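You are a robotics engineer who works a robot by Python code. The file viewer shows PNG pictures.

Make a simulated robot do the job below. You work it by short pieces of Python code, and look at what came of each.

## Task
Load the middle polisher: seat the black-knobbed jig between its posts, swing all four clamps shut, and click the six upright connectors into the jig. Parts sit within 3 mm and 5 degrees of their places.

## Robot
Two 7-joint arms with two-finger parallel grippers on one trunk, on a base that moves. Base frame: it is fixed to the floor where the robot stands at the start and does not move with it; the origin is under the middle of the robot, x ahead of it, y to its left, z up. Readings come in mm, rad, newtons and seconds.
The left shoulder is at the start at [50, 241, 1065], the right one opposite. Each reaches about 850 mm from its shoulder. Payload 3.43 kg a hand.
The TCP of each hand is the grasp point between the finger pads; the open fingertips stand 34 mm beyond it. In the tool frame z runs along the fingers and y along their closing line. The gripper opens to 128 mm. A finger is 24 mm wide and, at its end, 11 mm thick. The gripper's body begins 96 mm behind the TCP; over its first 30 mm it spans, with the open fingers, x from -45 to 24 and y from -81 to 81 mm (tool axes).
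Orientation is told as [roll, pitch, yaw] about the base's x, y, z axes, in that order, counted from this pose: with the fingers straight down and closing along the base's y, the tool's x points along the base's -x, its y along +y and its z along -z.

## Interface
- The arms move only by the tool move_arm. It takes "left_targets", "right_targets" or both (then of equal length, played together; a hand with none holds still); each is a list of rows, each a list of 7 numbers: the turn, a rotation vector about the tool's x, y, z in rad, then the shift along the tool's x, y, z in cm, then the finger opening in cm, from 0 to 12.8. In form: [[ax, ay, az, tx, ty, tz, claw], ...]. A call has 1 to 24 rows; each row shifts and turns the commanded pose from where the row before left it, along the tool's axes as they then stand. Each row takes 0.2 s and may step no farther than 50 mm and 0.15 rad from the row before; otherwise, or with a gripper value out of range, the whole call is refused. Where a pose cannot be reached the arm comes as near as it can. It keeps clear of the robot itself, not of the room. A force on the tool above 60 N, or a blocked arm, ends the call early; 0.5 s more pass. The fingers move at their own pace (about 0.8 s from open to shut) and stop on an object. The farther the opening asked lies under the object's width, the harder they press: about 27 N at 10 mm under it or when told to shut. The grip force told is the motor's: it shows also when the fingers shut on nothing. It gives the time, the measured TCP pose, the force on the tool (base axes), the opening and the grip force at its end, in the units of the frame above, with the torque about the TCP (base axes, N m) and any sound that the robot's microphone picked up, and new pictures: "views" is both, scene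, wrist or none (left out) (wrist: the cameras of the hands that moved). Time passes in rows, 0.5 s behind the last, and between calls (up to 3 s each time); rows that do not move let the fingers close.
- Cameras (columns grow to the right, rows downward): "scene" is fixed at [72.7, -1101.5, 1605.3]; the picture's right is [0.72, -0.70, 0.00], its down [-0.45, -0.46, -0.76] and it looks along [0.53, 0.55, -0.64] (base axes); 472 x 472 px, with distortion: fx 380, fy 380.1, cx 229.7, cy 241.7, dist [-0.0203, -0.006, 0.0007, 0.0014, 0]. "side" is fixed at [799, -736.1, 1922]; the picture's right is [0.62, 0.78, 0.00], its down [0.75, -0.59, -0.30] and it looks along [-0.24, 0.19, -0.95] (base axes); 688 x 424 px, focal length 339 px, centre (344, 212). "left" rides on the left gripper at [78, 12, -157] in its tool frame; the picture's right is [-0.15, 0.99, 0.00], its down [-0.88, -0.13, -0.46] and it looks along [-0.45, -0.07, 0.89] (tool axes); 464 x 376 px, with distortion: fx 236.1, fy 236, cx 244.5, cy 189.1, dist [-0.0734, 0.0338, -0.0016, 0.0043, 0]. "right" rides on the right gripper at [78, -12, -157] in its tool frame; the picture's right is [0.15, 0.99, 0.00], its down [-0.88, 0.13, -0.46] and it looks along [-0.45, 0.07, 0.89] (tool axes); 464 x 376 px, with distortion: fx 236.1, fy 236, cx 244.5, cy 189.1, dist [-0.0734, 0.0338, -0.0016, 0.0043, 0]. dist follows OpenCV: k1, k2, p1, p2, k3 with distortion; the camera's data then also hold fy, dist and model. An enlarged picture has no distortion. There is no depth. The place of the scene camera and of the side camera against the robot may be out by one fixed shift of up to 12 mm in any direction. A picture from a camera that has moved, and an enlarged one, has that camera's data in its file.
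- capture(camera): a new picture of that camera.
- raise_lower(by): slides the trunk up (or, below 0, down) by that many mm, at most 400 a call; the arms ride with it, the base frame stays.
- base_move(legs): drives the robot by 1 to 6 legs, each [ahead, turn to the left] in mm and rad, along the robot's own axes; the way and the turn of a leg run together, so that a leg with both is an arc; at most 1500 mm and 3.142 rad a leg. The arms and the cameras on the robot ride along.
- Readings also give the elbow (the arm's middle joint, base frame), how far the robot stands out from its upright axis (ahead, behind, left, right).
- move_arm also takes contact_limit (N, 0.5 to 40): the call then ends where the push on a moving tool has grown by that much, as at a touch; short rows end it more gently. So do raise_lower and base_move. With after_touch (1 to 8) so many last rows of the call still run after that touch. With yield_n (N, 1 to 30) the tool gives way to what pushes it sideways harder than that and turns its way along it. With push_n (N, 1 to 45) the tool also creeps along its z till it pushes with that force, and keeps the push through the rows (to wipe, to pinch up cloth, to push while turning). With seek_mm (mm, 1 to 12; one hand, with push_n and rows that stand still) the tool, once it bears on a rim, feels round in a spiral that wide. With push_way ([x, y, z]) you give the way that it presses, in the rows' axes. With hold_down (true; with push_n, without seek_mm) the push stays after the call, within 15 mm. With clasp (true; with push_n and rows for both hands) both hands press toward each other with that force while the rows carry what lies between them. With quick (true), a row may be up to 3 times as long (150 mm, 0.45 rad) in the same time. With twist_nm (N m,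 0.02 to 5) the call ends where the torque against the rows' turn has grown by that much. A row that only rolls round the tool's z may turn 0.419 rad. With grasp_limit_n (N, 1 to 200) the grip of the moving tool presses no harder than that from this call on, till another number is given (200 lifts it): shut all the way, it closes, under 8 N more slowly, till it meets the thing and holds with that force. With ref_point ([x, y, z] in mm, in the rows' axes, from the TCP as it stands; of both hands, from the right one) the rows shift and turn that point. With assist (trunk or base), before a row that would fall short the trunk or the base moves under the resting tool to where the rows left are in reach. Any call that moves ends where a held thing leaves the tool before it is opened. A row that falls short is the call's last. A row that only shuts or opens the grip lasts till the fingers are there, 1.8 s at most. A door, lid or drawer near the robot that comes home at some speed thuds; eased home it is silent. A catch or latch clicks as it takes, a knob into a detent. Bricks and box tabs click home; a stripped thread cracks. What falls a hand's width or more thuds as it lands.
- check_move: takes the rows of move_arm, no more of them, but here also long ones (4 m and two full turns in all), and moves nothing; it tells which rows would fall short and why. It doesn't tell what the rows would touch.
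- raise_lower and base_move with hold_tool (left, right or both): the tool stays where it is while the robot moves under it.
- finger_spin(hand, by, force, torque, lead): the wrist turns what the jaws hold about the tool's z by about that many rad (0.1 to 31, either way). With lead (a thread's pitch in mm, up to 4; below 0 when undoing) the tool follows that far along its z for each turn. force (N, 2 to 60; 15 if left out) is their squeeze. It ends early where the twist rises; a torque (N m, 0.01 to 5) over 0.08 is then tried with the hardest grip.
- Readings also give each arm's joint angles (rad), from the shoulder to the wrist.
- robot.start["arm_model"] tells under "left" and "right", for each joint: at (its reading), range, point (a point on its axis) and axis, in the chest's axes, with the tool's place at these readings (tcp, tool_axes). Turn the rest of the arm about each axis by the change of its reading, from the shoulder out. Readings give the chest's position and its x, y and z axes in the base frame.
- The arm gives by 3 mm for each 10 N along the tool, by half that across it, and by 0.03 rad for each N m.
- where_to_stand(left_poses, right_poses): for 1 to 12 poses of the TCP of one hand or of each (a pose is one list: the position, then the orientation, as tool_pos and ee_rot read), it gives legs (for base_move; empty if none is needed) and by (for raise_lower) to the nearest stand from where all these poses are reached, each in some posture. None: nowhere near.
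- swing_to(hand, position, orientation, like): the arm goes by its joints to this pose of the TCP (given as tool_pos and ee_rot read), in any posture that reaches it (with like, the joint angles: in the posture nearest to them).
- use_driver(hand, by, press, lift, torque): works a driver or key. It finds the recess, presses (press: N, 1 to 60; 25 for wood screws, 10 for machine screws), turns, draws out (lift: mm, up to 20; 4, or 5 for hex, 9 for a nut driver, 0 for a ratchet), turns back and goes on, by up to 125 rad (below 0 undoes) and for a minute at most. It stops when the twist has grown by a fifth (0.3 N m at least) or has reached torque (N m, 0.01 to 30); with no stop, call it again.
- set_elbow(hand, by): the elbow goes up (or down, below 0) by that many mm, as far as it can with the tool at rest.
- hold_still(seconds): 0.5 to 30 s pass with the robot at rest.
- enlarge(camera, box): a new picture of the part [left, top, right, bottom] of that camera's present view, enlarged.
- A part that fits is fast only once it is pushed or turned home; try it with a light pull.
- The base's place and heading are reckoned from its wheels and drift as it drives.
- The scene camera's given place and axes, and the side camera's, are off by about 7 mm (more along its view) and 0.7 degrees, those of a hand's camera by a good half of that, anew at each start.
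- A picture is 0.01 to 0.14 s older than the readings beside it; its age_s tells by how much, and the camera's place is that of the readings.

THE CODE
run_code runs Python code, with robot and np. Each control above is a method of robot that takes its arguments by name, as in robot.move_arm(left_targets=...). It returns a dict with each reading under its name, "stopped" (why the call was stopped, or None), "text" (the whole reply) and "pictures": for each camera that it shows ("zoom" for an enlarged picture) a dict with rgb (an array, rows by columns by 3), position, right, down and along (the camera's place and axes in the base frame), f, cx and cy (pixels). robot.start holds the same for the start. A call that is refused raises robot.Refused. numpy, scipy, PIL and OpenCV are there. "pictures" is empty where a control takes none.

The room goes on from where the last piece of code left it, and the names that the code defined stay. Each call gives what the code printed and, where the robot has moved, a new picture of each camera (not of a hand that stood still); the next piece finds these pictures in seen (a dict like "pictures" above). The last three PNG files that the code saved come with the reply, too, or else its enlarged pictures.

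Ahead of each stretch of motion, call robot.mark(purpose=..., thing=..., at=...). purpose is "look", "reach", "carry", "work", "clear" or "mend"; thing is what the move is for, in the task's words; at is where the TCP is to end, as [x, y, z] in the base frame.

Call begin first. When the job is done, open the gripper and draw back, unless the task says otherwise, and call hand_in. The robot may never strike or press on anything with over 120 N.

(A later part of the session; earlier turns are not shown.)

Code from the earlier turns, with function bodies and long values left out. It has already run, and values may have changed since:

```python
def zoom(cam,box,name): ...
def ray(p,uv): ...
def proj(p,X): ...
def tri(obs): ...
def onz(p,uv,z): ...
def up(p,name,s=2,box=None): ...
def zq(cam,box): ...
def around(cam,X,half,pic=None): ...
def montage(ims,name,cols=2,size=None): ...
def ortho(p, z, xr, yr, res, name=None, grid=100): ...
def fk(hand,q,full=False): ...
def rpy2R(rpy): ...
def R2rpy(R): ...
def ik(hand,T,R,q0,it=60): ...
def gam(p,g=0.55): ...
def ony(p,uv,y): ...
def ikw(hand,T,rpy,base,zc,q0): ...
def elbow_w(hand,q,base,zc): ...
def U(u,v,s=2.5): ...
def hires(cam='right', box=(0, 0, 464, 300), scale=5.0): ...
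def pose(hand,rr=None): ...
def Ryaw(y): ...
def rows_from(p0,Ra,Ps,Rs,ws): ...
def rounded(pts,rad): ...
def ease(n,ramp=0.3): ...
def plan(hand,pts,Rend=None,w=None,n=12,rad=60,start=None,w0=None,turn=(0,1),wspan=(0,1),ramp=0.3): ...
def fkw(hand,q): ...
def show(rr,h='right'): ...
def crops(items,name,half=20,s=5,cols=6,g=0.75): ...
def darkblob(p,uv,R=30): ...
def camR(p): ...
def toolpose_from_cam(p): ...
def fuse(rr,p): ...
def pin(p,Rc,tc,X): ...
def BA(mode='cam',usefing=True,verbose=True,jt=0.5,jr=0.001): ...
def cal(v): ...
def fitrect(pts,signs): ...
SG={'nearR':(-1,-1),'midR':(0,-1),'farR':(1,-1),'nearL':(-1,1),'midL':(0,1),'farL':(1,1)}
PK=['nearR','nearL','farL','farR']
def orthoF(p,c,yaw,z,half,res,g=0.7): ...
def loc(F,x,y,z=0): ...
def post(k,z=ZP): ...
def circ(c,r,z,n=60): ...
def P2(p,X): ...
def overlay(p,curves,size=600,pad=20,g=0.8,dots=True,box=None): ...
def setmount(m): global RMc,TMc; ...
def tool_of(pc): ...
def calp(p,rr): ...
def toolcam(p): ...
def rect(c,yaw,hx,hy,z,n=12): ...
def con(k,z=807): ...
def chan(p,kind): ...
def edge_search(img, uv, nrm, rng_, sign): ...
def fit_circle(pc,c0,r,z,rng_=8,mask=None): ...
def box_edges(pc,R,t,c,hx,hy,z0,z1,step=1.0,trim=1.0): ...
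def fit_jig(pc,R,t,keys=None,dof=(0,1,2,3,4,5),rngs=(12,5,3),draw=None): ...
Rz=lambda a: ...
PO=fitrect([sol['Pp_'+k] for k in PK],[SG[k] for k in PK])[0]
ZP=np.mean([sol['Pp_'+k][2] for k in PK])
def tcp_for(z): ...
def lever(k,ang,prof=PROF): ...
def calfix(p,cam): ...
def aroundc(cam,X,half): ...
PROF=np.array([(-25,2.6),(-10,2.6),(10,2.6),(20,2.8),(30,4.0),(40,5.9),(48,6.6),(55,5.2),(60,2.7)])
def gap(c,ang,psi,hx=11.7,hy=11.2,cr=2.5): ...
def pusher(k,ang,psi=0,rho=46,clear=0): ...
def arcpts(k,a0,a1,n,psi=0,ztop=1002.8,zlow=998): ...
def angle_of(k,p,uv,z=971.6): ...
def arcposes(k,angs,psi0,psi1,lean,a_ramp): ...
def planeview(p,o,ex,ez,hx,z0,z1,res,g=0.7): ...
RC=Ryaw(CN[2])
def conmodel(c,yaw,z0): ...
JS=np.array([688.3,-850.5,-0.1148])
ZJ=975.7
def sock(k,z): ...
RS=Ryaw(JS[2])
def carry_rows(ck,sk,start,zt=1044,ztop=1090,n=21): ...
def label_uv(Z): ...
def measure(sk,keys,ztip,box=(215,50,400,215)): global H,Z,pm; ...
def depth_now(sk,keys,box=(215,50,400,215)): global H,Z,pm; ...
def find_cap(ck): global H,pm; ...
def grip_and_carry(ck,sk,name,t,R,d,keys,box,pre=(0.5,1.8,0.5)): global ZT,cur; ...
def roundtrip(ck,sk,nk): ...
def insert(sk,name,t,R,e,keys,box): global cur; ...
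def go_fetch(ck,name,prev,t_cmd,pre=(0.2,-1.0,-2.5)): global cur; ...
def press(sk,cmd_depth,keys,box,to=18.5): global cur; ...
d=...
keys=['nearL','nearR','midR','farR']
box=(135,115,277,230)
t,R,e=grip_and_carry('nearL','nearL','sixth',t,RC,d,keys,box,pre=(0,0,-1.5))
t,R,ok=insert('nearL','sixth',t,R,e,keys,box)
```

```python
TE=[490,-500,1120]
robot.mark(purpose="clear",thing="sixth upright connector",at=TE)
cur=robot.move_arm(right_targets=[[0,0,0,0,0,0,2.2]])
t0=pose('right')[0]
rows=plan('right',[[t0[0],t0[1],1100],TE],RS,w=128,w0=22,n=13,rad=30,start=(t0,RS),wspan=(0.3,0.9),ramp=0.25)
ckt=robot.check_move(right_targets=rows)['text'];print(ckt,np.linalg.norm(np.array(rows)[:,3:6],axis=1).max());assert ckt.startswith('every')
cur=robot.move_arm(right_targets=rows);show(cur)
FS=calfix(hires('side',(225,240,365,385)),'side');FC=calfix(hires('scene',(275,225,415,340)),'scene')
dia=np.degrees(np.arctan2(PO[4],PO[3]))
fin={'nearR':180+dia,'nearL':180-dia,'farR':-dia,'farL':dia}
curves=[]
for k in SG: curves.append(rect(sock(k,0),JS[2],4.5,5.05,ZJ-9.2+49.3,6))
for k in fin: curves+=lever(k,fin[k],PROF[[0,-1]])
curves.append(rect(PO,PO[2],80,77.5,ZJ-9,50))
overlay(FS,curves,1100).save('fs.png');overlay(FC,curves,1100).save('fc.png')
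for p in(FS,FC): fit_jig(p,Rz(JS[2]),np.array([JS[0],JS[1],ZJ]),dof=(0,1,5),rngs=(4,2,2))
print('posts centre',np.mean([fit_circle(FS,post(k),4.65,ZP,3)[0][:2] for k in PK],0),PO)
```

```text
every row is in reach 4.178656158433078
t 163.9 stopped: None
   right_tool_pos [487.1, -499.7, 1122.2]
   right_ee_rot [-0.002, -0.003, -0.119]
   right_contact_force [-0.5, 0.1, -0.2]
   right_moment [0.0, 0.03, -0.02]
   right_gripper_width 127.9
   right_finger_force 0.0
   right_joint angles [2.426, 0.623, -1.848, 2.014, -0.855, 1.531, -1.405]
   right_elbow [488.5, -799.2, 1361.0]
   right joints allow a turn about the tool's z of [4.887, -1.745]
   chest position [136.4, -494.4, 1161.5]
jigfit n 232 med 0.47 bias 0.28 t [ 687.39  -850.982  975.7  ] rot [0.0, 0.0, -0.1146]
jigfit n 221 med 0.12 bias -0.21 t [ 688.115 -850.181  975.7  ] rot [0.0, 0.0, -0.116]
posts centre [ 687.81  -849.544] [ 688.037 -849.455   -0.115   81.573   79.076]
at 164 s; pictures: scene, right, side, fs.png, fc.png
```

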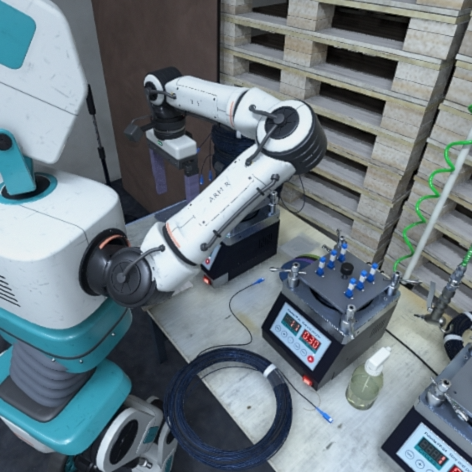

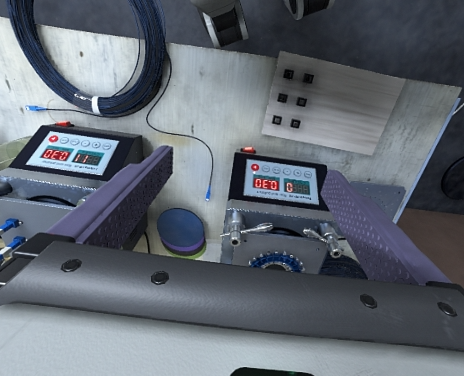

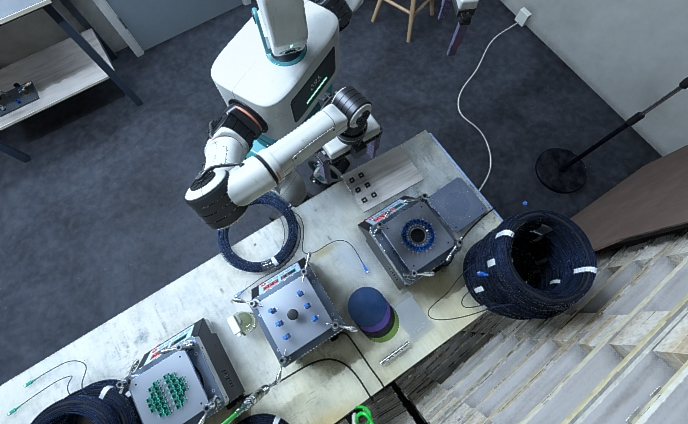

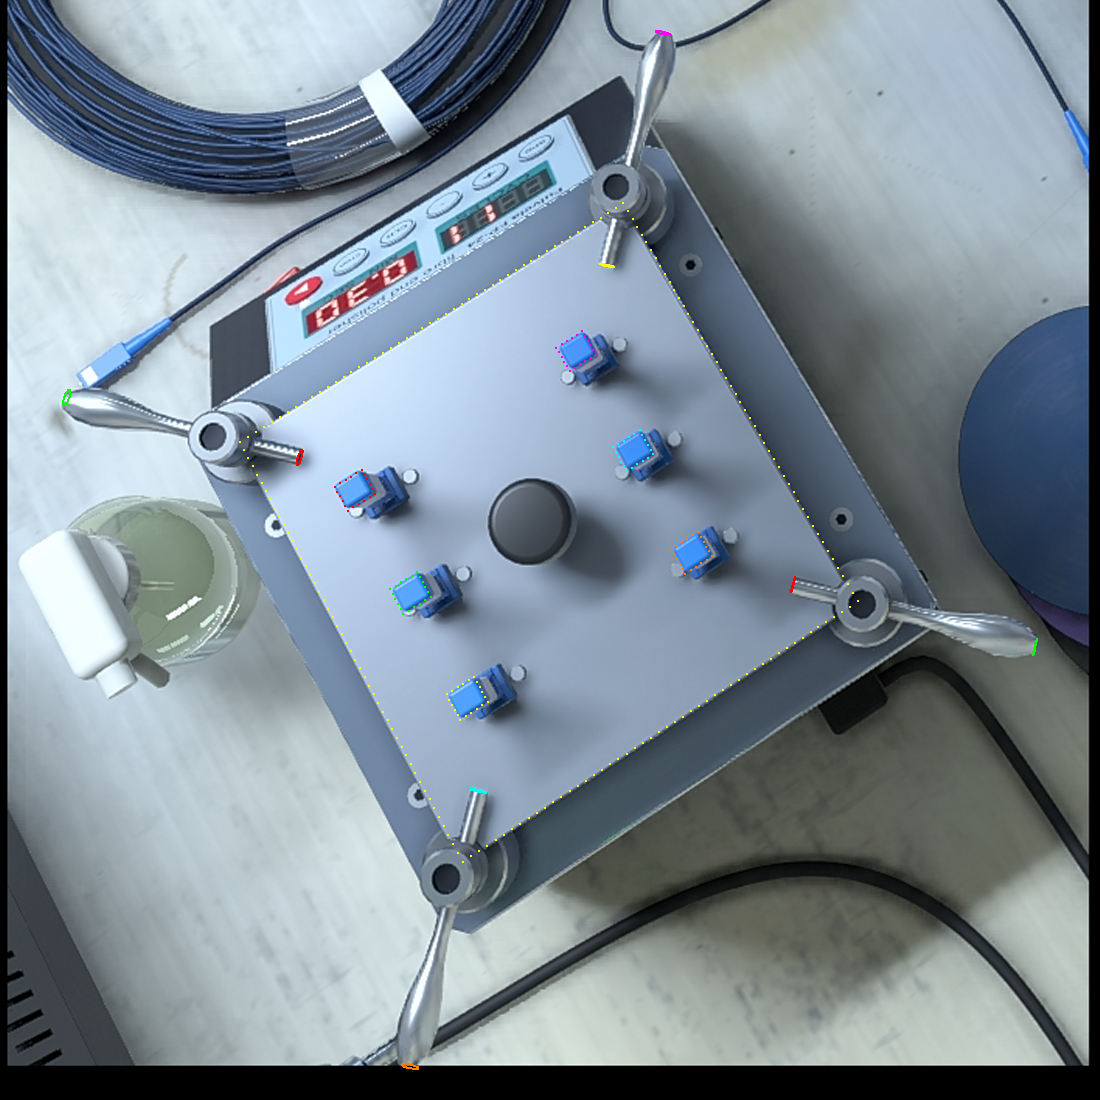

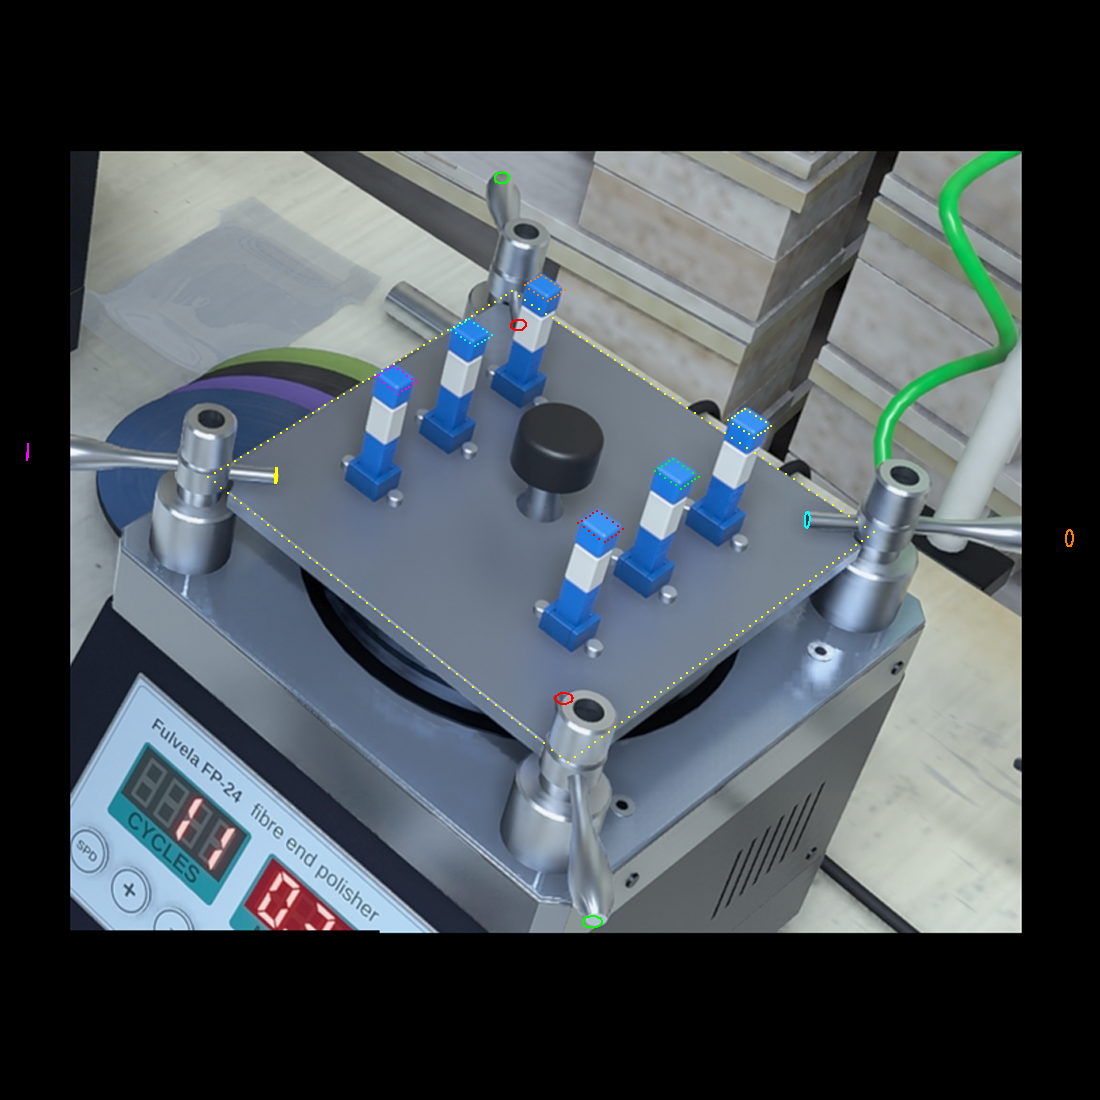

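Request:
hand_in()

```text
Handed in.
```

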